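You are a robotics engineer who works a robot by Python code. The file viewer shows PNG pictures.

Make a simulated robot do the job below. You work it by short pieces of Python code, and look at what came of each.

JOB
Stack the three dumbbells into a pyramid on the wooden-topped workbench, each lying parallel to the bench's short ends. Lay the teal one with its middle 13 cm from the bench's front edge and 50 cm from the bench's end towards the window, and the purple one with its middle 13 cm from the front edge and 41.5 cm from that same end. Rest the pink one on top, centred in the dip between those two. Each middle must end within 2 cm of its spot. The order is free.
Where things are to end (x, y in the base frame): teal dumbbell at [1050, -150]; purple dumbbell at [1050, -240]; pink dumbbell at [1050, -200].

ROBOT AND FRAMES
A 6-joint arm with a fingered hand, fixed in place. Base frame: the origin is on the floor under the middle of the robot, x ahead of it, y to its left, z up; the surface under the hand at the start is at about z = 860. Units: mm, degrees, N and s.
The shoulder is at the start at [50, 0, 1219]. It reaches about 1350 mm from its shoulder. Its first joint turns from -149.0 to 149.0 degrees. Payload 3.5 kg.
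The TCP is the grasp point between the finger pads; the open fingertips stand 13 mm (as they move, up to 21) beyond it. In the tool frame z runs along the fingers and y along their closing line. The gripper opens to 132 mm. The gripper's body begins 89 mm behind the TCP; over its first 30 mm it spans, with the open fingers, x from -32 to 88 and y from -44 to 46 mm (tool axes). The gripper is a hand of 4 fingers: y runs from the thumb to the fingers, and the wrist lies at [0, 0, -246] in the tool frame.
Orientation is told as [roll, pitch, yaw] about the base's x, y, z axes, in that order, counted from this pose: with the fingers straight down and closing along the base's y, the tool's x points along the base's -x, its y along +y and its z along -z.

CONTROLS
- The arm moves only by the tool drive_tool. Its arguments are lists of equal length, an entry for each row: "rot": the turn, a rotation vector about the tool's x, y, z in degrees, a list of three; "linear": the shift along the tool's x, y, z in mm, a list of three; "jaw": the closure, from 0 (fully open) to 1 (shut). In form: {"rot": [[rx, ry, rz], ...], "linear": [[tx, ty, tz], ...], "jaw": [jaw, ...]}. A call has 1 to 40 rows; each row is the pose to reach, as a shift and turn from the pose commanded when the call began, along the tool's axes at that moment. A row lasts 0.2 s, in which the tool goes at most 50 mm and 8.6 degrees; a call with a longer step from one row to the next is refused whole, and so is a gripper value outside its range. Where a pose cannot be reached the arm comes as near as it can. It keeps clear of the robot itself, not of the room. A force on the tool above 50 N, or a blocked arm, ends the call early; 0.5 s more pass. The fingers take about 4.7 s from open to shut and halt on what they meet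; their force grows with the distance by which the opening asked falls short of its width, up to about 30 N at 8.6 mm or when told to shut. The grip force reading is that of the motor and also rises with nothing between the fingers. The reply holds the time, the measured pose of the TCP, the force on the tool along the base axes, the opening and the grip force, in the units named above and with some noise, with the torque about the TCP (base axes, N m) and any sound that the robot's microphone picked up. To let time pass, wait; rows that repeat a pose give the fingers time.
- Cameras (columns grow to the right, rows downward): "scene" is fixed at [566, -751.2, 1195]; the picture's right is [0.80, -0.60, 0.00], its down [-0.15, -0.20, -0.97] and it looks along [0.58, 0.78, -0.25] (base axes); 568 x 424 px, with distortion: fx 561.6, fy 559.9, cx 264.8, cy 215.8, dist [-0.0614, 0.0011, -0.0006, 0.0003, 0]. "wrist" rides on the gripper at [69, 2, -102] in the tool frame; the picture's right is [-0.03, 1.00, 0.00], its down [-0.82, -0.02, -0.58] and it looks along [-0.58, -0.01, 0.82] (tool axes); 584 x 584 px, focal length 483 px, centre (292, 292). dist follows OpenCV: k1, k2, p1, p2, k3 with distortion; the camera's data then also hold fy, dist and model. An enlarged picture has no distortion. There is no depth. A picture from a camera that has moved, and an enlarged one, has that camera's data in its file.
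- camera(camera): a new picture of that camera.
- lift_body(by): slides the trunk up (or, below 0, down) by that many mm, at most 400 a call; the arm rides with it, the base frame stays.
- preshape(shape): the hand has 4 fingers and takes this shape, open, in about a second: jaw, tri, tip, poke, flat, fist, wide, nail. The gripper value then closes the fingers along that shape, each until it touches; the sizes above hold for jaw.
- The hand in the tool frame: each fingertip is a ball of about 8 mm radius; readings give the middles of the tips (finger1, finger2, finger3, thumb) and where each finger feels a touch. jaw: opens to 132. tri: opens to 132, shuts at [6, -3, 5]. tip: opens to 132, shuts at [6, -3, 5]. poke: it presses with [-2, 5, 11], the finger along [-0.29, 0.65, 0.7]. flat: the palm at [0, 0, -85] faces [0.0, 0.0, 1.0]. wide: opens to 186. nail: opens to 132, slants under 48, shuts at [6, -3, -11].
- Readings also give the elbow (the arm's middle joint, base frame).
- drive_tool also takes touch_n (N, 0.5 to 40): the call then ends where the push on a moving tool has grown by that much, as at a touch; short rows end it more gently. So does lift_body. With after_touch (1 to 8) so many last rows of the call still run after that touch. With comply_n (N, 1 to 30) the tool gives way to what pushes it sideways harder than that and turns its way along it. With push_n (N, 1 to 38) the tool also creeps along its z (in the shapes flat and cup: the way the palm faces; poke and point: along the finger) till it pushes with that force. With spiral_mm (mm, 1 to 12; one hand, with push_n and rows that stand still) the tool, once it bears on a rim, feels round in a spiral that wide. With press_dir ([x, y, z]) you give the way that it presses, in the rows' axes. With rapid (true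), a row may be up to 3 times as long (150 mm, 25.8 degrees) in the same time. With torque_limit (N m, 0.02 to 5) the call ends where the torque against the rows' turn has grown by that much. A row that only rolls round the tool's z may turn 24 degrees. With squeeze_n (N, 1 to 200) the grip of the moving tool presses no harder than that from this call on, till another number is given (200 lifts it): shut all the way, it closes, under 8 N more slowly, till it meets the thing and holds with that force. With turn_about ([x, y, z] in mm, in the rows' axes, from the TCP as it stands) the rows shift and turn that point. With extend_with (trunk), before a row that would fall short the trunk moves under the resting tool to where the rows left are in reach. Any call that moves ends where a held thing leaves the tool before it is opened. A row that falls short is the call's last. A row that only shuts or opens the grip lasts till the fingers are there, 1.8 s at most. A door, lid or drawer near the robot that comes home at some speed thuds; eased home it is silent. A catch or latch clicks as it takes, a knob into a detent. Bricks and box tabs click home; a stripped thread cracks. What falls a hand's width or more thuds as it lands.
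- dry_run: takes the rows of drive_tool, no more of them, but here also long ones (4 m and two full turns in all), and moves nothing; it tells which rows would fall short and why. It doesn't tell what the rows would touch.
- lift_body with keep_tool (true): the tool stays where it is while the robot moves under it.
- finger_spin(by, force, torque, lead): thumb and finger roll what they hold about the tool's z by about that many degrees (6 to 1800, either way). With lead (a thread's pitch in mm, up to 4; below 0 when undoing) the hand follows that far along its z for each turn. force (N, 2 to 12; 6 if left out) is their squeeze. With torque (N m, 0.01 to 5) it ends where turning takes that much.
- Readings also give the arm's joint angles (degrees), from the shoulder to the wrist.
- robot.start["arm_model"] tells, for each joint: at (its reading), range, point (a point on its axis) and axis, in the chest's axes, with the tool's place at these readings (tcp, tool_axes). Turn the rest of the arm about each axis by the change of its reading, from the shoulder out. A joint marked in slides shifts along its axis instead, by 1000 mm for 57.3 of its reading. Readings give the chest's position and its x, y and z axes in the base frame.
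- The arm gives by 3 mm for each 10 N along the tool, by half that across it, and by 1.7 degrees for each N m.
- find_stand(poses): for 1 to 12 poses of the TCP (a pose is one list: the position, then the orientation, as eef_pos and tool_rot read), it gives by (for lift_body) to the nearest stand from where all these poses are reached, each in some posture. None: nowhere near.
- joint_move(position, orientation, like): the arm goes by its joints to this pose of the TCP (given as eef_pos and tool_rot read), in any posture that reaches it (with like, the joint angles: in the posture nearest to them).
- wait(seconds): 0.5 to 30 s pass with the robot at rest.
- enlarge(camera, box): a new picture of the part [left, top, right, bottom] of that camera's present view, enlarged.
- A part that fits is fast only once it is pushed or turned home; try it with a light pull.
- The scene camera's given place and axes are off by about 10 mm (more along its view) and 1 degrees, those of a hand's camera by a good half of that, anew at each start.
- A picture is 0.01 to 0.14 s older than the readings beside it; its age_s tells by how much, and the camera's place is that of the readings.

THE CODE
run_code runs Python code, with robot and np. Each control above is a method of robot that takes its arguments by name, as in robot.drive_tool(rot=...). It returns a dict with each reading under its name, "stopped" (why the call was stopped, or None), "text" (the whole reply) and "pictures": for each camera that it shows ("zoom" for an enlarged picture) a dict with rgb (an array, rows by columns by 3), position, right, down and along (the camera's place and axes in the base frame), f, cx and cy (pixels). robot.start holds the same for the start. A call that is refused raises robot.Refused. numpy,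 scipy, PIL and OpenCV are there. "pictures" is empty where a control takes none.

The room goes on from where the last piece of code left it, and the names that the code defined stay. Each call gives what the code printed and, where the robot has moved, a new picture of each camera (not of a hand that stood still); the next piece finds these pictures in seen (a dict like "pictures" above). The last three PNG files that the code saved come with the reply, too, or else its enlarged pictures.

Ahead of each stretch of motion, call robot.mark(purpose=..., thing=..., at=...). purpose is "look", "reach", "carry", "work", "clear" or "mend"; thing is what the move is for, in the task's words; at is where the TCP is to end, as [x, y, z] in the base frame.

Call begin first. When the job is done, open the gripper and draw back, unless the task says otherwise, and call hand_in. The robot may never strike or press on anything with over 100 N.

Request:
begin()

```text
The code runs in /workdir/runs/start0.
clock: 0.0
eef_pos: [952.9, -151.3, 972.5]
tool_rot: [0.0, 0.0, 0.0]
force: [-0.2, 0.1, 0.5]
wrist_torque: [-0.01, -0.01, -0.04]
finger_gap: 131.8
finger_force: 0.1
shape: jaw
fingertips: [[17.5, 74.3, 5.1], [-18.5, 73.9, 4.9], [-18.1, -74.3, 5.3], [17.1, -74.2, 4.5]]
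joint angles: [9.5, 0.0, 11.4, 13.6, 0.0, -90.0, -99.5]
elbow: [854.4, -133.3, 1219.0]
trunk travel left (down, up): [-884.0, 86.0]
chest position: [1.3, -0.3, 1219.7]
chest axes: [[1.0, 0.0, 0.0], [0.0, 1.0, 0.0], [0.0, 0.0, 1.0]]
at 0 s; pictures: scene, wrist
```

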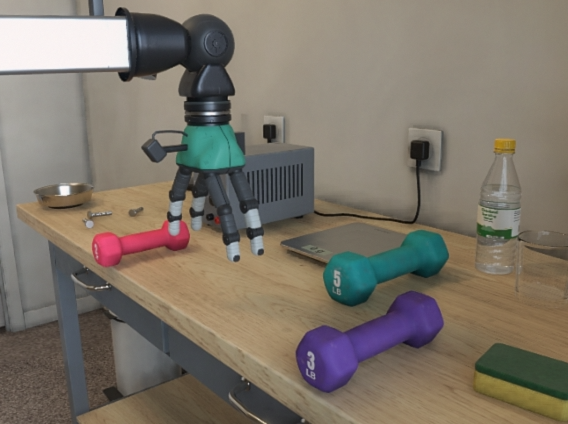

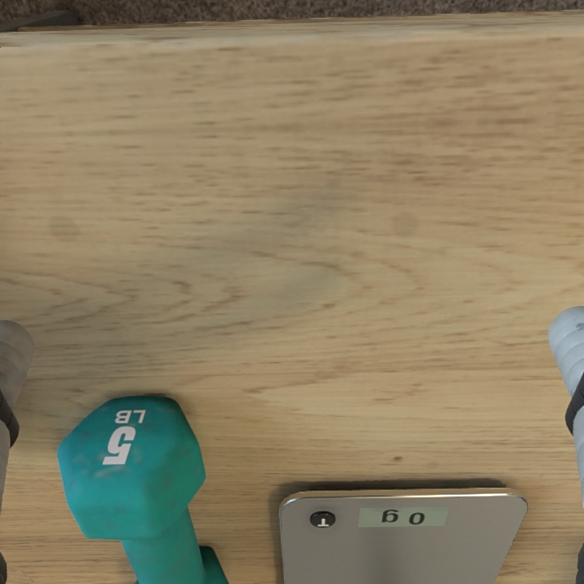

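```python
s=robot.start
print(s.keys())
for k,v in s.items():
    if k!='pictures': print(k,v)
for c,p in s['pictures'].items():
    print(c,{k:v for k,v in p.items() if k!='rgb'})
from PIL import Image
for c,p in s['pictures'].items():
    im=Image.fromarray(p['rgb']); im.resize((im.width*2,im.height*2),Image.LANCZOS).save(f'{c}0.png')
```

```text
dict_keys(['stopped', 'text', 'clock', 'eef_pos', 'tool_rot', 'force', 'wrist_torque', 'finger_gap', 'finger_force', 'shape', 'fingertips', 'joint angles', 'elbow', 'trunk travel left (down, up)', 'chest position', 'chest axes', 'pictures', 'arm_model'])
stopped None
text clock: 0.0
eef_pos: [952.9, -151.3, 972.5]
tool_rot: [0.0, 0.0, 0.0]
force: [-0.2, 0.1, 0.5]
wrist_torque: [-0.01, -0.01, -0.04]
finger_gap: 131.8
finger_force: 0.1
shape: jaw
fingertips: [[17.5, 74.3, 5.1], [-18.5, 73.9, 4.9], [-18.1, -74.3, 5.3], [17.1, -74.2, 4.5]]
joint angles: [9.5, 0.0, 11.4, 13.6, 0.0, -90.0, -99.5]
elbow: [854.4, -133.3, 1219.0]
trunk travel left (down, up): [-884.0, 86.0]
chest position: [1.3, -0.3, 1219.7]
chest axes: [[1.0, 0.0, 0.0], [0.0, 1.0, 0.0], [0.0, 0.0, 1.0]]
clock 0.0
eef_pos [952.9, -151.3, 972.5]
tool_rot [0.0, 0.0, 0.0]
force [-0.2, 0.1, 0.5]
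wrist_torque [-0.01, -0.01, -0.04]
finger_gap 131.8
finger_force 0.1
shape jaw
fingertips [[17.5, 74.3, 5.1], [-18.5, 73.9, 4.9], [-18.1, -74.3, 5.3], [17.1, -74.2, 4.5]]
joint angles [9.5, 0.0, 11.4, 13.6, 0.0, -90.0, -99.5]
elbow [854.4, -133.3, 1219.0]
trunk travel left (down, up) [-884.0, 86.0]
chest position [1.3, -0.3, 1219.7]
chest axes [[1.0, 0.0, 0.0], [0.0, 1.0, 0.0], [0.0, 0.0, 1.0]]
arm_model {'at': [9.46, 0.01, 11.37, 13.57, 0.0, -90.0, -99.46], 'range': [[-147.0, 147.0], [0.0, 0.0], [0.0, 18.0], [0.0, 18.0], [-164.0, 164.0], [-115.0, 115.0], [-172.0, 172.0]], 'point': [[50.0, 0.0, -110.0], [50.0, 0.0, 0.0], [600.8, -91.8, 0.0], [854.2, -134.0, 0.0], [854.2, -134.0, 0.0], [952.8, -150.5, 0.0], [952.8, -150.5, -65.0]], 'axis': [[0.0, 0.0, -1.0], [0.0, 0.0, 0.0], [0.9864, -0.1644, 0.0], [0.9864, -0.1644, 0.0], [0.9864, -0.1644, 0.0], [-0.1644, -0.9864, 0.0], [-0.0001, 0.0, -1.0]], 'slides': [False, False, True, True, False, False, False], 'tcp': [952.8, -150.5, -246.3], 'tool_axes': [[-1.0, 0.0, 0.0001], [0.0, 1.0, 0.0], [-0.0001, 0.0, -1.0]]}
scene {'position': array([ 566. , -751.2, 1195. ]), 'right': array([ 0.8, -0.6,  0. ]), 'down': array([-0.1472, -0.1963, -0.9694]), 'along': array([ 0.5816,  0.7756, -0.2453]), 'f': 561.6, 'cx': 264.8, 'cy': 215.8, 'fy': 559.9, 'dist': array([-0.0614,  0.0011, -0.0006,  0.0003,  0.    ]), 'model': 'radial', 'age_s': 0.048}
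wrist {'position': array([ 884.5, -149.6, 1074.8]), 'right': array([ 2.540e-02,  9.997e-01, -6.000e-04]), 'down': array([ 0.8162, -0.0203,  0.5773]), 'along': array([ 0.5772, -0.0152, -0.8165]), 'f': 483.2, 'cx': 292.0, 'cy': 292.0, 'age_s': 0.016}
at 0 s; pictures: scene0.png, wrist0.png
```

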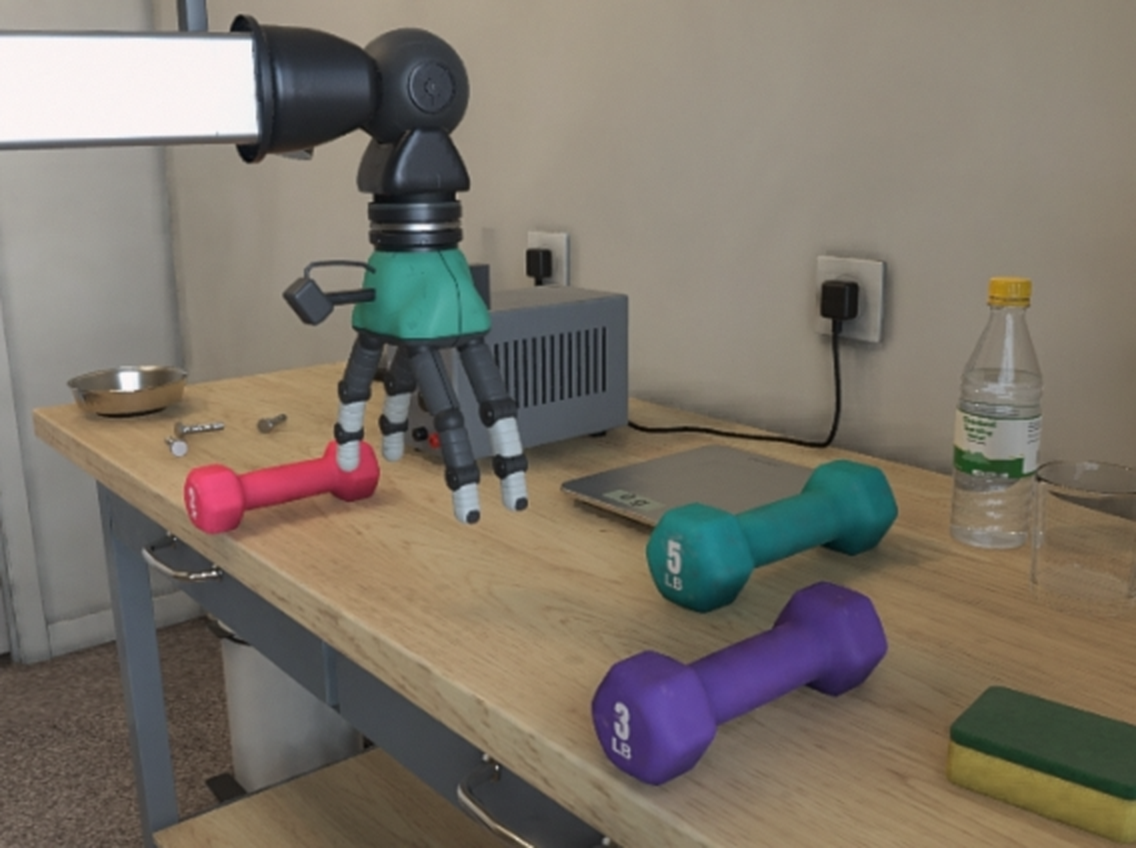

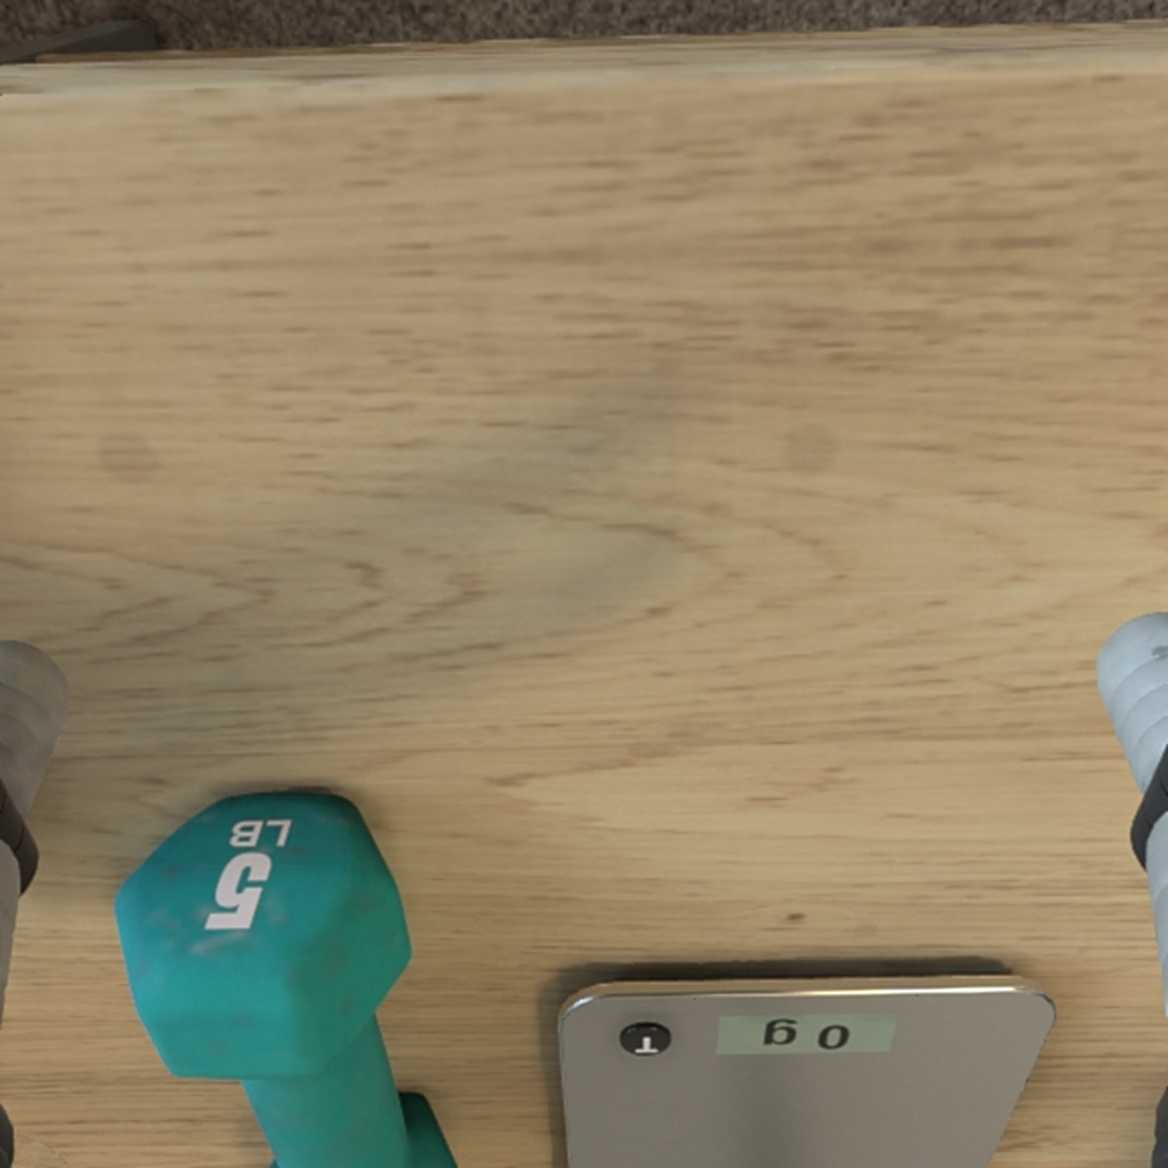

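```python
import cv2
def ray(p,u,v):
    if 'dist' in p and p.get('dist') is not None:
        K=np.array([[p['f'],0,p['cx']],[0,p.get('fy',p['f']),p['cy']],[0,0,1]])
        x,y=cv2.undistortPoints(np.array([[[u,v]]],float),K,np.array(p['dist']))[0,0]
    else:
        x=(u-p['cx'])/p['f'];y=(v-p['cy'])/p.get('fy',p['f'])
    d=np.array(p['along'])+x*np.array(p['right'])+y*np.array(p['down'])
    return np.array(p['position'],float),d/np.linalg.norm(d)
def onz(p,u,v,z):
    o,d=ray(p,u,v);return o+d*(z-o[2])/d[2]
def proj(p,P):
    P=np.atleast_2d(P)-np.array(p['position'])
    X=P@np.array(p['right']);Y=P@np.array(p['down']);Z=P@np.array(p['along'])
    x=X/Z;y=Y/Z
    if p.get('dist') is not None:
        k1,k2,p1,p2,k3=p['dist'];r2=x*x+y*y;k=1+k1*r2+k2*r2**2+k3*r2**3
        x,y=x*k+2*p1*x*y+p2*(r2+2*x*x),y*k+p1*(r2+2*y*y)+2*p2*x*y
    return np.stack([p['cx']+p['f']*x,p['cy']+p.get('fy',p['f'])*y],1)
S0=s['pictures']['scene'];W0=s['pictures']['wrist']
Z={}
for n,b in dict(teal=[315,215,460,320],purple=[288,282,452,402],pink=[85,200,200,285]).items():
    r=robot.enlarge(camera='scene',box=b);Z[n]=r['pictures']['zoom'];print(n,{k:(v if k!='rgb' else v.shape) for k,v in Z[n].items()})
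    Image.fromarray(Z[n]['rgb']).save(f'z_{n}.png')
for u,v in [(0,47),(292,42),(583,35)]: print(onz(W0,u,v,860))
for u,v in [(17,205),(100,272),(240,350),(335,415),(170,182),(320,200),(470,236)]: print(onz(S0,u,v,860))
```

```text
teal {'position': array([ 566. , -751.2, 1195. ]), 'right': array([ 0.8, -0.6,  0. ]), 'down': array([-0.1472, -0.1963, -0.9694]), 'along': array([ 0.5816,  0.7756, -0.2453]), 'f': 2171.8, 'cx': -194.4, 'cy': 8.0, 'age_s': 0.048, 'rgb': (421, 568, 3)}
purple {'position': array([ 566. , -751.2, 1195. ]), 'right': array([ 0.8, -0.6,  0. ]), 'down': array([-0.1472, -0.1963, -0.9694]), 'along': array([ 0.5816,  0.7756, -0.2453]), 'f': 1914.1, 'cx': -79.2, 'cy': -225.7, 'age_s': 0.048, 'rgb': (421, 568, 3)}
pink {'position': array([ 566. , -751.2, 1195. ]), 'right': array([ 0.8, -0.6,  0. ]), 'down': array([-0.1472, -0.1963, -0.9694]), 'along': array([ 0.5816,  0.7756, -0.2453]), 'f': 2742.0, 'cx': 884.7, 'cy': 78.4, 'age_s': 0.048, 'rgb': (421, 568, 3)}
[ 913.17117389 -267.57791061  860.        ]
[ 914.33798878 -150.50472602  860.        ]
[914.77005993 -35.37779551 860.        ]
[901.69779384 798.25806969 860.        ]
[888.49449125 159.26865165 860.        ]
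[ 923.4477647  -222.77332777  860.        ]
[ 921.39731188 -395.91819264  860.        ]
[1382.82364976  844.05260245  860.        ]
[1587.32882404  358.83474301  860.        ]
[1605.61340954  -97.75260414  860.        ]
at 0 s; pictures: z_teal.png, z_purple.png, z_pink.png
```

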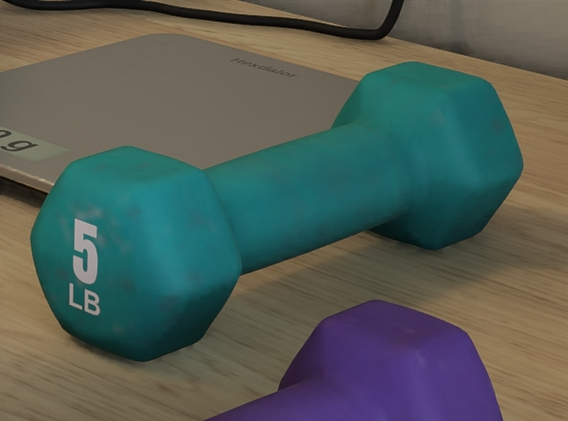

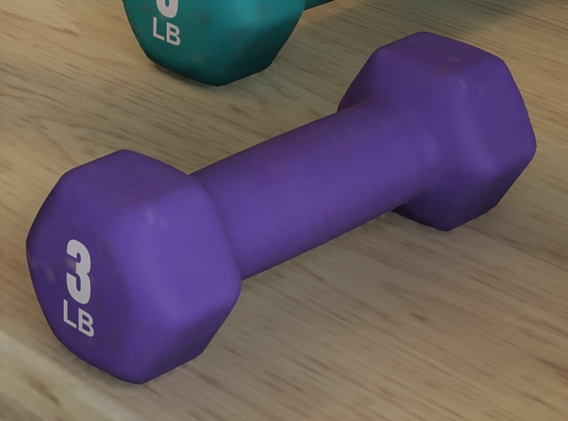

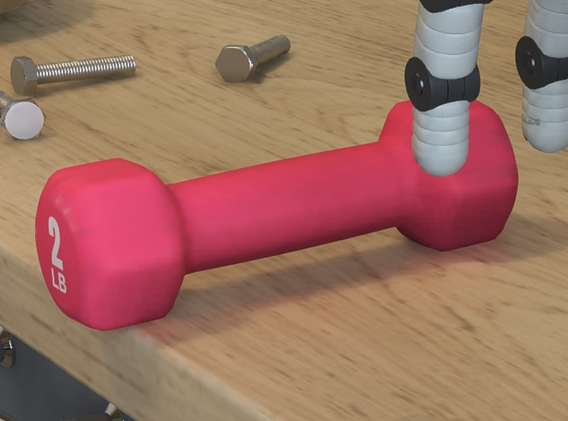

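```python
for n,c,b in [('hand','scene',[150,175,280,272]),('scale','scene',[270,212,380,294]),('wscale','wrist',[40,380,540,584])]:
    r=robot.enlarge(camera=c,box=b);Z[n]=r['pictures']['zoom'];print(n,{k:(v if k!='rgb' else v.shape) for k,v in Z[n].items()})
    im=Image.fromarray(Z[n]['rgb']); im=np.array(im.resize((im.width*2,im.height*2),Image.LANCZOS))
    if n=='hand':
        for t in s['fingertips']:
            P=np.array(s['eef_pos'])+np.array(t)*[-1,1,-1]
            uv=proj(Z[n],P)[0]*2; d=(P-Z[n]['position'])@Z[n]['along']
            print(P,uv/2);cv2.circle(im,tuple(int(a) for a in uv),int(2*8*Z[n]['f']/d),(255,255,0),1)
    Image.fromarray(im).save(f'z_{n}.png')
```

```text
hand {'position': array([ 566. , -751.2, 1195. ]), 'right': array([ 0.8, -0.6,  0. ]), 'down': array([-0.1472, -0.1963, -0.9694]), 'along': array([ 0.5816,  0.7756, -0.2453]), 'f': 2423.2, 'cx': 499.6, 'cy': 177.0, 'age_s': 0.048, 'rgb': (421, 568, 3)}
[935.4 -77.  967.4] [166.7692145  280.55709274]
[971.4 -77.4 967.6] [261.61385392 261.82420319]
[ 971.  -225.6  967.2] [529.54845674 378.17473731]
[ 935.8 -225.5  968. ] [429.67098539 399.94544864]
scale {'position': array([ 566. , -751.2, 1195. ]), 'right': array([ 0.8, -0.6,  0. ]), 'down': array([-0.1472, -0.1963, -0.9694]), 'along': array([ 0.5816,  0.7756, -0.2453]), 'f': 2866.3, 'cx': -24.4, 'cy': 19.3, 'age_s': 0.048, 'rgb': (421, 568, 3)}
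wscale {'position': array([ 884.5, -149.6, 1074.8]), 'right': array([ 2.540e-02,  9.997e-01, -6.000e-04]), 'down': array([ 0.8162, -0.0203,  0.5773]), 'along': array([ 0.5772, -0.0152, -0.8165]), 'f': 564.4, 'cx': 294.3, 'cy': 242.9, 'age_s': 0.016, 'rgb': (584, 584, 3)}
at 0 s; pictures: z_hand.png, z_scale.png, z_wscale.png
```

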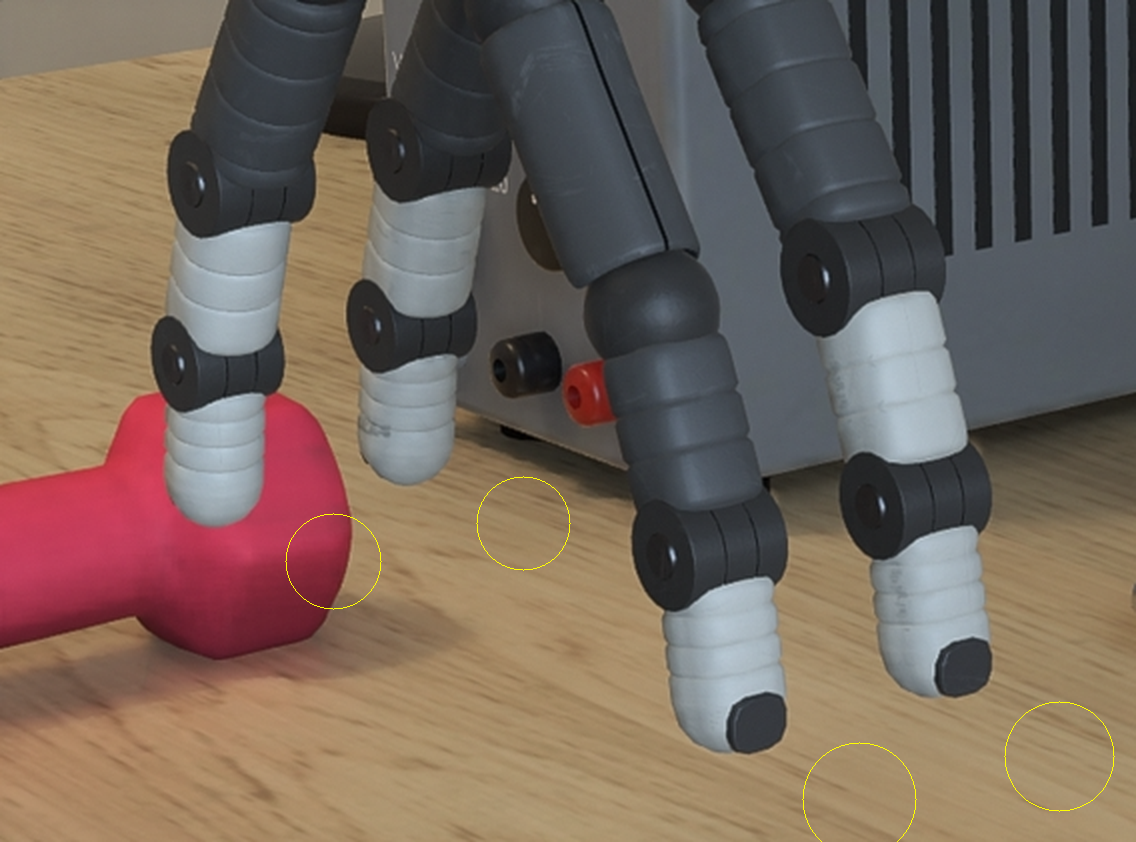

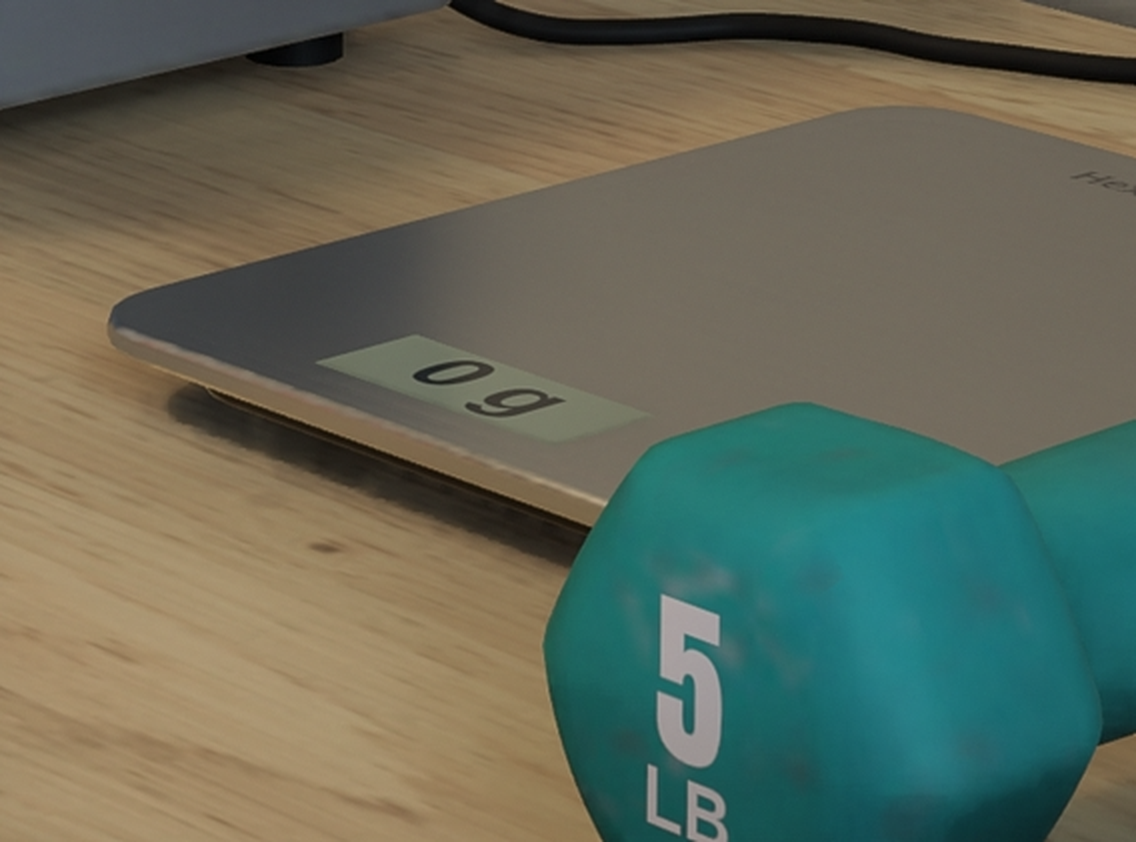

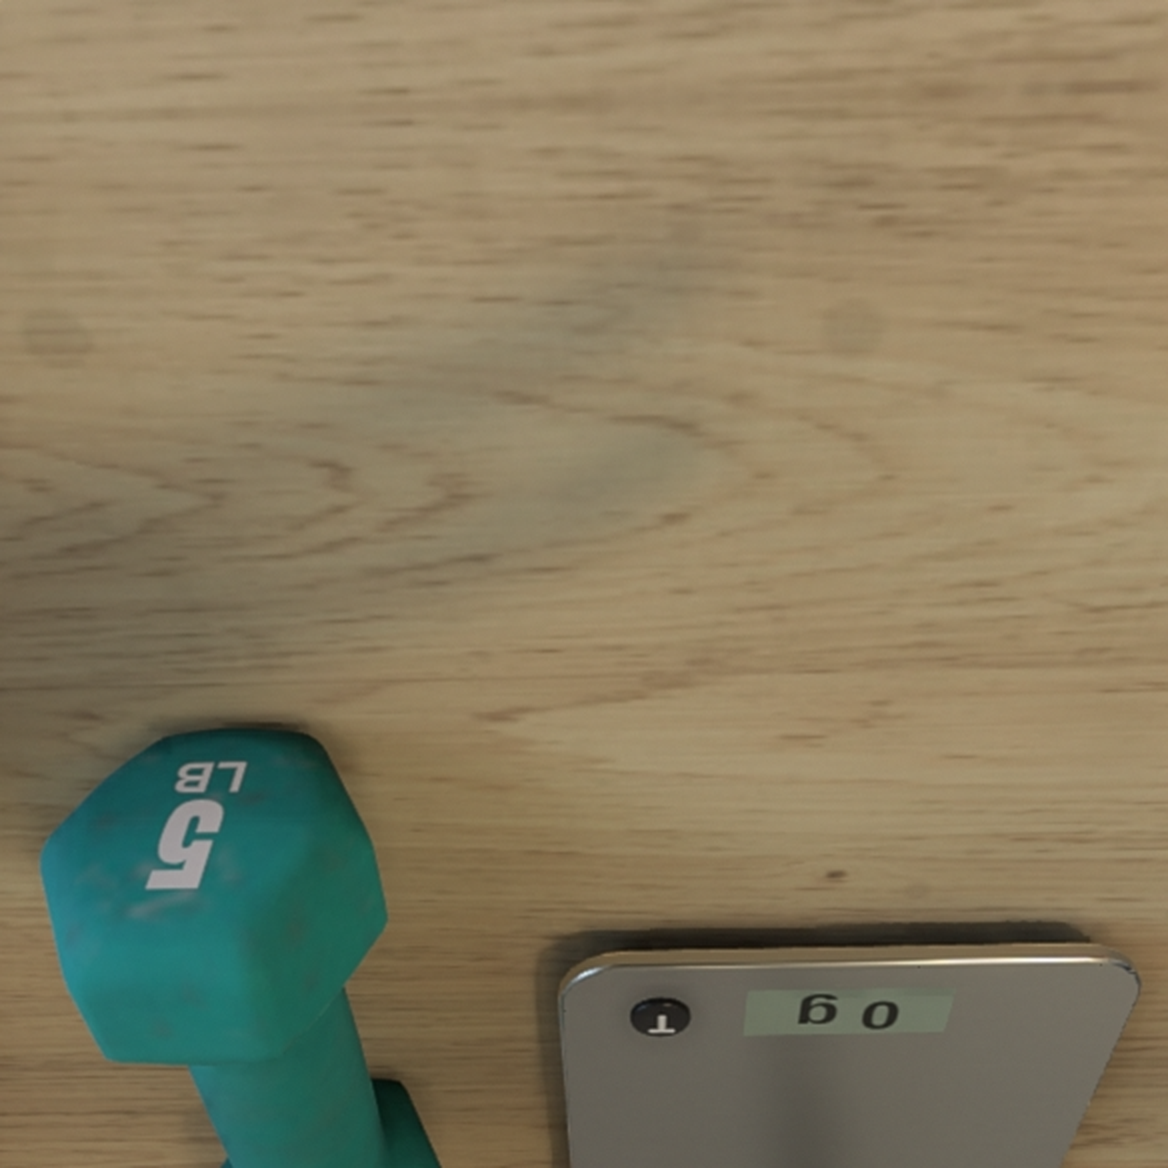

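```python
ims=[]
for n,c,b in [('wl','wrist',[0,290,120,410]),('wr','wrist',[464,280,584,400])]:
    r=robot.enlarge(camera=c,box=b);Z[n]=r['pictures']['zoom'];ims.append(Z[n]['rgb']);print(n,Z[n]['f'],Z[n]['cx'],Z[n]['cy'])
Image.fromarray(np.hstack(ims)).save('tips.png')
for n,c,b in [('e1','scene',[0,170,160,290]),('e2','scene',[170,280,370,424])]:
    r=robot.enlarge(camera=c,box=b);Z[n]=r['pictures']['zoom']
    im=Image.fromarray(Z[n]['rgb']); im.resize((im.width*2,im.height*2),Image.LANCZOS).save(f'z_{n}.png')
```

```text
wl 2351.6 1421.1 9.7
wr 2351.6 -837.1 58.4
at 0 s; pictures: tips.png, z_e1.png, z_e2.png
```

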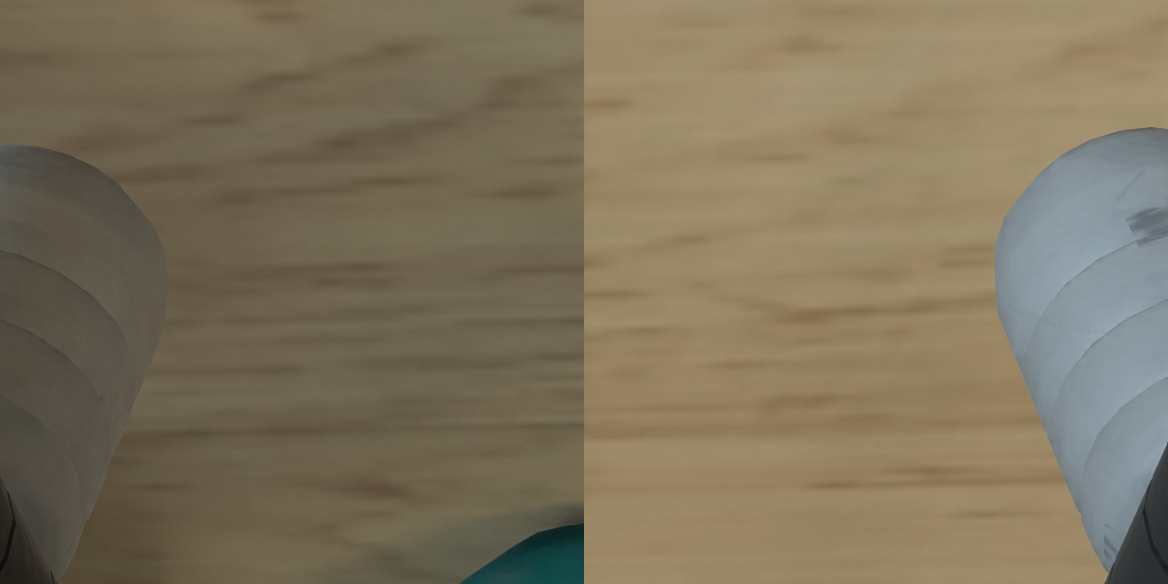

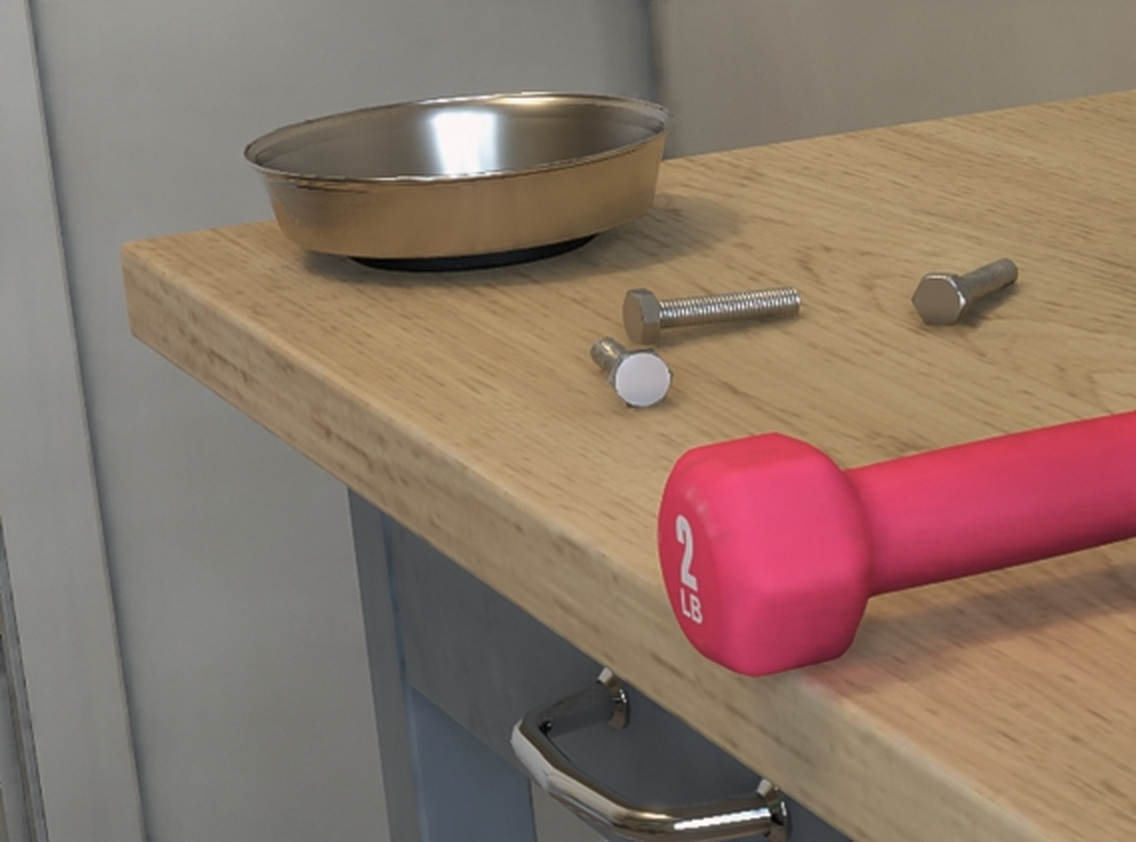

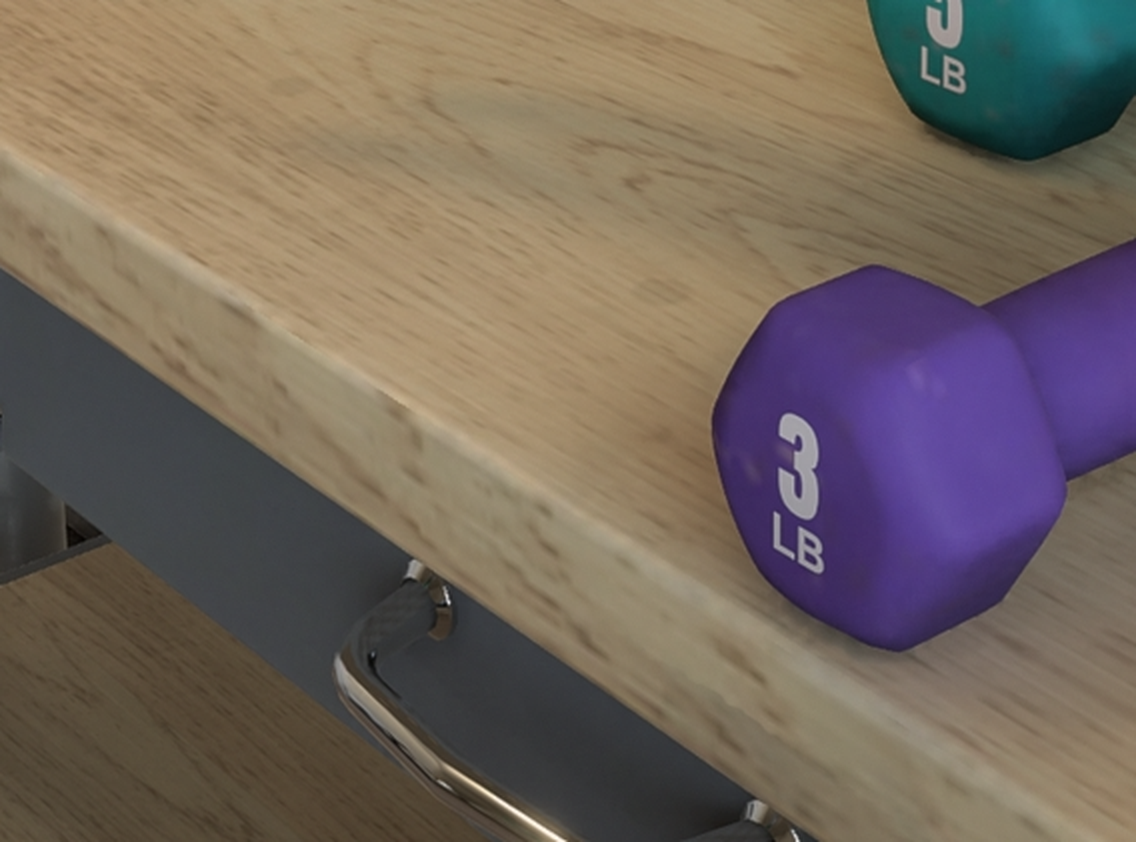

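```python
from scipy.optimize import least_squares
from scipy.spatial.transform import Rotation as Rot
def corr(p,c):
    A=np.stack([p['right'],p['down'],p['along']],1).astype(float)
    q=dict(p);q['position']=np.array(p['position'])+A@c[:3]
    B=A@Rot.from_rotvec(np.radians(c[3:6])).as_matrix()
    q['right'],q['down'],q['along']=B.T;return q
tips=[np.array(s['eef_pos'])*0+np.array([952.8,-150.9,972.8])+np.array(t)*[-1,1,-1] for t in [[17.8,74.1,5],[-17.8,74.1,5],[-17.8,-74.1,5],[17.8,-74.1,5]]]
tipuv=np.array([(214,478),(406,438),(932,642),(727,696)])/2
pairs=[('scale',(324,546),(835,875),True),('scale',(316,362),(953,987),False),('scale',(414,335),(946,1031),False),('scale',(652,415),(744,1036),False),('scale',(556,443),(747,991),False),
('scale',(661,595),(198,888),False),('scale',(720,616),(146,889),False),('scale',(646,820),(246,761),False),('e2',(660,290),(57,336),True),('e2',(288,90),(857,326),True),('e2',(637,182),(330,468),True)]
def tri(rs):
    A=np.zeros((3,3));b=np.zeros(3)
    for o,d in rs:
        M=np.eye(3)-np.outer(d,d);A+=M;b+=M@o
    return np.linalg.solve(A,b)
def dist_ray(r,P):
    o,d=r;v=P-o;return v-d*(v@d)
top=[('e1',(135,255)),('e1',(470,470)),('e1',(1000,820)),('e2',(10,160)),('e2',(430,425)),('e2',(900,725))]
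bot=[('e1',(135,337)),('e1',(350,486)),('e1',(850,838)),('e2',(0,268)),('e2',(400,546)),('e2',(730,779))]
wsil=[('wl',2,[(20,145),(80,159),(130,196),(160,242)]),('wr',1,[(1150-584,127),(1090-584,139),(1040-584,175),(1003-584,223)])]
def res(x,verbose=False):
    cs,cw=x[:6],x[6:12];zt,xe,th,yaw=x[12:16];R=[]
    for P,uv in zip(tips,tipuv): R+=list(dist_ray(ray(corr(Z['hand'],cs),*uv),P)/0.7)
    for n,a,b,t in pairs:
        r1=ray(corr(Z[n],cs),a[0]/2,a[1]/2);r2=ray(corr(Z['wscale'],cw),b[0]/2,b[1]/2)
        P=tri([r1,r2]);R+=list(dist_ray(r1,P)/0.4)
        if t:R.append((P[2]-zt)/0.7)
        if verbose:print(P.round(1),np.linalg.norm(dist_ray(r1,P)).round(2))
    ex=lambda P:P[0]-xe-np.radians(yaw)*(P[1]+150)
    for n,a in top:R.append(ex(onz(corr(Z[n],cs),a[0]/2,a[1]/2,zt-1)-[1,0,0])/2)
    for n,a in bot:R.append(ex(onz(corr(Z[n],cs),a[0]/2,a[1]/2,zt-th))/1)
    for a in [(100,97),(584,84),(1100,72)]:R.append(ex(onz(corr(W0,cw),a[0]/2,a[1]/2,zt-1)-[1,0,0])/1.5)
    for a in [(200,50),(584,37),(1100,22)]:R.append(ex(onz(corr(W0,cw),a[0]/2,a[1]/2,zt-th))/1)
    for n,i,pts in wsil:
        for a in pts:R.append((np.linalg.norm(dist_ray(ray(corr(Z[n],cw),*a),tips[i]))-8.1)/0.7)
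    R+=list(cs/[10,10,15,1,1,1])+list(cw/[6,6,9,.6,.6,.6])+[(zt-860)/4,(xe-920)/4,yaw/0.5]
    return np.array(R)
x0=np.r_[np.zeros(12),860,920,40,0]
sol=least_squares(res,x0,loss='soft_l1');print(sol.x.round(2));print(res(sol.x,True).round(1))
print(np.sqrt(np.diag(np.linalg.inv(sol.jac.T@sol.jac))).round(2))
CS,CW=sol.x[:6],sol.x[6:12];ZT=sol.x[12]
print(onz(corr(Z['e1'],CS),125/2,243/2,ZT),onz(corr(Z['e1'],CS),1130/2,92/2,ZT))
```

```text
[ 1.0800e+01  8.4000e+00 -8.6500e+00 -5.6000e-01  6.8000e-01  1.5000e+00
  1.1400e+00 -4.6000e+00  1.5900e+01 -7.0000e-02  2.2000e-01  8.0000e-02
  8.6028e+02  9.1477e+02  3.4530e+01  3.0000e-02]
[1169.   -84.2  860.5] 0.0
[1196.7  -51.   878.7] 0.05
[1221.8  -48.8  877.8] 0.03
[1220.7 -109.5  878.6] 0.29
[1197.8 -109.9  878.5] 0.22
[1096.8 -236.3  912.1] 0.23
[1096.9 -247.5  912.1] 0.18
[1096.1 -234.3  878.2] 0.02
[ 992.1 -255.2  860.4] 0.16
[994.4 -97.4 859.2] 0.05
[1025.2 -206.6  860.5] 0.47
[ 0.7 -0.4 -0.2 -0.6  0.3 -0.1 -0.3  0.1 -0.2  0.6 -0.4  0.1 -0.   0.
 -0.   0.3 -0.1  0.  -0.1  0.  -0.   0.1  0.3 -0.   0.6 -0.3  0.  -0.5
  0.3 -0.1  0.5  0.2 -0.   0.4 -0.   0.  -0.  -0.3  0.1 -0.2  0.2  0.1
 -0.   0.  -1.6 -0.9  0.3 -0.7  0.3  0.2  0.2 -1.1 -0.5  0.2  0.4 -0.2
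  0.5  0.  -0.4  0.3 -0.   1.5  1.5  1.7 -0.5 -1.  -1.1 -0.6 -0.1  0.1
  0.5 -0.2  0.2  0.2  0.6  1.1  0.8 -0.6 -0.6  0.7  1.5  0.2 -0.8  1.8
 -0.1  0.4  0.1  0.1 -1.3  0.1]
[4.31 2.84 6.78 0.21 0.34 0.28 1.38 0.95 0.91 0.35 0.46 0.23 1.34 1.04
 1.01 0.28]
[918.04578267 756.37872703 860.28023948] [1334.69488342  748.90154832  860.28023948]
at 0 s; pictures: none, as the robot has not moved
```

```python
np.set_printoptions(suppress=True,linewidth=150)
from scipy import ndimage as ndi
from scipy.spatial import ConvexHull
def mask(rgb,name):
    h=cv2.cvtColor(cv2.GaussianBlur(rgb,(3,3),0),cv2.COLOR_RGB2HSV).astype(int);H,S,V=h[...,0],h[...,1],h[...,2]
    m={'teal':(H>72)&(H<100)&(S>110)&(V>15),'purple':(H>122)&(H<155)&(S>80)&(V>20),'pink':((H>163)|(H<2))&(S>135)&(V>50)}[name]
    m=ndi.binary_opening(m,iterations=1);l,n=ndi.label(m)
    if n==0:return m
    sz=ndi.sum(m,l,range(1,n+1));m=np.isin(l,1+np.where(sz>0.08*sz.max())[0])
    return ndi.binary_fill_holes(m)
def contour(p,name,step=5,excl=[]):
    m=mask(p['rgb'],name);cs,_=cv2.findContours(m.astype(np.uint8),cv2.RETR_EXTERNAL,cv2.CHAIN_APPROX_NONE)
    c=np.vstack([a[:,0] for a in cs])[::step];h,w=m.shape
    c=c[(c[:,0]>2)&(c[:,0]<w-3)&(c[:,1]>2)&(c[:,1]<h-3)]
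    for l,t,r,b in excl:c=c[~((c[:,0]>=l)&(c[:,0]<=r)&(c[:,1]>=t)&(c[:,1]<=b))]
    return c+0.5
def parts(C,Rm,sh):
    L,hl,af,ch,re,rh=sh
    a6=np.radians(np.arange(6)*60.);R=af/np.sqrt(3)
    hexp=np.vstack([np.stack([(R-3/0.866)*np.cos(a6)+3*np.cos(a6+d),(R-3/0.866)*np.sin(a6)+3*np.sin(a6+d)],1) for d in np.radians([-30,0,30])])
    a=np.radians(np.arange(24)*15.);cir=np.stack([np.cos(a),np.sin(a)],1)
    ring=lambda x,q:np.c_[np.full(len(q),x),q]
    out=[]
    for sg in(-1,1):
        out.append(np.vstack([ring(sg*L/2,cir*re),ring(sg*(L/2-ch),hexp),ring(sg*(L/2-hl+ch),hexp),ring(sg*(L/2-hl),cir*re)]))
    out.append(np.vstack([ring(-L/2+hl,cir*rh),ring(L/2-hl,cir*rh)]))
    return [o@Rm.T+C for o in out]
def sd(p,ps,c):
    D=[]
    for P in ps:
        eq=ConvexHull(proj(p,P)).equations;D.append((c@eq[:,:2].T+eq[:,2]).max(1))
    return np.min(D,0)
Rz=lambda a:Rot.from_euler('z',a,degrees=True).as_matrix()
def draw(p,ps,c=None,im=None):
    im=p['rgb'].copy() if im is None else im
    for P in ps:
        uv=proj(p,P);h=uv[ConvexHull(uv).vertices];cv2.polylines(im,[((h-.5)*16).astype(np.int32)],True,(255,255,0),1,cv2.LINE_AA,4)
    if c is not None:
        for u,v in c:im[int(v),int(u)]=[255,255,255]
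    return im
def fit(views,x0):
    def f(x):
        C=np.array([x[0],x[1],ZT+x[5]/2]);ps=parts(C,Rz(x[2]),x[3:])
        return np.concatenate([sd(p,ps,c)*((C-p['position'])@p['along'])/p['f'] for p,c in views]+[(x[3:]-x0[3:])*0.03])
    r=least_squares(f,x0,loss='soft_l1',f_scale=0.5);r=least_squares(f,r.x,loss='cauchy',f_scale=0.5);return r.x,np.median(abs(r.fun))
V={'teal':[(corr(Z['teal'],CS),contour(Z['teal'],'teal')),(corr(W0,CW),contour(W0,'teal'))],'purple':[(corr(Z['purple'],CS),contour(Z['purple'],'purple'))],'pink':[(corr(Z['pink'],CS),contour(Z['pink'],'pink',excl=[(405,90,482,182)]))]}
X0={'teal':[1190,-250,0,200,50,68,10,25,17],'purple':[1020,-370,0,180,42,58,8,22,15],'pink':[1000,220,0,170,38,50,7,20,14]}
F={};ims=[]
for n in V:
    x,e=fit(V[n],np.array(X0[n],float));F[n]=x;print(n,x.round(1),e)
    ps=parts(np.array([x[0],x[1],ZT+x[5]/2]),Rz(x[2]),x[3:])
    for p,c in V[n]:ims.append(draw(p,ps,c)[-421:,:568])
Image.fromarray(np.vstack([np.hstack(ims[:2]),np.hstack(ims[2:])])).save('fit.png')
```

```text
teal [1207.6 -242.2   -0.1  212.9   42.2   67.4    7.3   31.    20.9] 0.2045932660752749
purple [1017.3 -380.3   -0.1  187.1   38.6   58.1    6.3   26.1   18.3] 0.1316321818394337
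pink [986.7 146.7  -0.4 173.4  37.5  53.4   6.1  21.9 -16.5] 0.13158268137804038
at 0 s; pictures: fit.png
```

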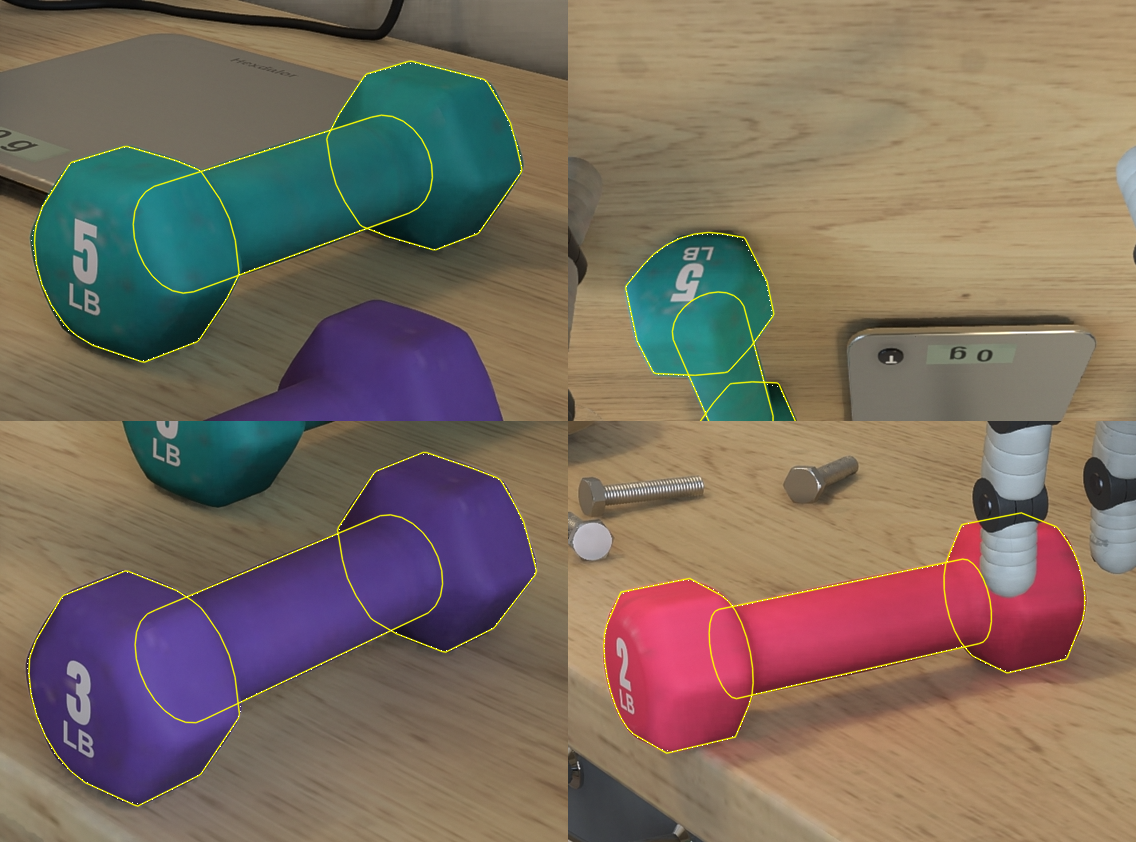

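```python
F['pink'][8]=abs(F['pink'][8])
R0=np.diag([-1.,1,-1])
def RT(rpy):return Rot.from_euler('xyz',rpy,degrees=True).as_matrix()@R0
cmd={'p':np.array([952.8,-150.7,972.8]),'R':RT([0,0,0]),'jaw':0.}
def rows(poses):
    return dict(linear=[(cmd['R'].T@(np.array(p)-cmd['p'])).round(3).tolist() for p,R,j in poses],rot=[np.degrees(Rot.from_matrix(cmd['R'].T@R).as_rotvec()).round(3).tolist() for p,R,j in poses],jaw=[float(j) for p,R,j in poses])
for t in [0,-17,-19,-21]:
    print(t,RT([0,t,0])[:,2].round(2),robot.dry_run(**rows([([1190,-242,970],RT([0,t,0]),0),([1209,-242,890],RT([0,t,0]),0)]))['text'])
r=robot.enlarge(camera='scene',box=[130,110,250,200]);p=corr(r['pictures']['zoom'],CS)
im=np.array(Image.fromarray(p['rgb']).resize((1136,842),Image.LANCZOS))
for x in range(40,111,10):
    for z in range(-130,-69,10):
        uv=proj(p,cmd['p']+R0@np.array([x,0,z]))[0]*2;cv2.circle(im,(int(uv[0]),int(uv[1])),3 if (x,z)!=(70,-100) else 6,(255,255,0),-1)
Image.fromarray(im).save('cam.png')
```

```text
0 [ 0.  0. -1.] would fall short: row 1, 2 (row 1: joint 3 at its end (1 is at the shoulder); short by 73.0 mm and 0.0 degrees; no clear posture reaches the last pose from here; with extend_with the robot looks for a place from which the rows are in reach)
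fingertips at the last pose, as now bent (base frame): [[1191.0, -168.0, 885.0], [1227.0, -168.0, 885.0], [1227.0, -316.0, 885.0], [1191.0, -316.0, 885.0]]
-17 [ 0.29  0.   -0.96] would fall short: row 1, 2 (row 1: the arm can't take that pose from this posture; short by 159.0 mm and 10.0 degrees; no clear posture reaches the last pose from here; with extend_with the robot looks for a place from which the rows are in reach)
fingertips at the last pose, as now bent (base frame): [[1193.0, -168.0, 880.0], [1228.0, -168.0, 890.0], [1228.0, -316.0, 890.0], [1193.0, -316.0, 880.0]]
-19 [ 0.33  0.   -0.95] would fall short: row 1, 2 (row 1: the arm can't take that pose from this posture; short by 159.0 mm and 12.0 degrees; no clear posture reaches the last pose from here; with extend_with the robot looks for a place from which the rows are in reach)
fingertips at the last pose, as now bent (base frame): [[1194.0, -168.0, 879.0], [1228.0, -168.0, 891.0], [1228.0, -316.0, 891.0], [1194.0, -316.0, 879.0]]
-21 [ 0.36  0.   -0.93] would fall short: row 1, 2 (row 1: the arm can't take that pose from this posture; short by 170.0 mm and 14.0 degrees; the last pose is in reach with the trunk moved by -100.0 mm; with extend_with the robot looks for a place from which the rows are in reach)
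fingertips at the last pose, as now bent (base frame): [[1194.0, -168.0, 879.0], [1228.0, -168.0, 892.0], [1228.0, -316.0, 892.0], [1194.0, -316.0, 879.0]]
at 0 s; pictures: scene, wrist, cam.png
```

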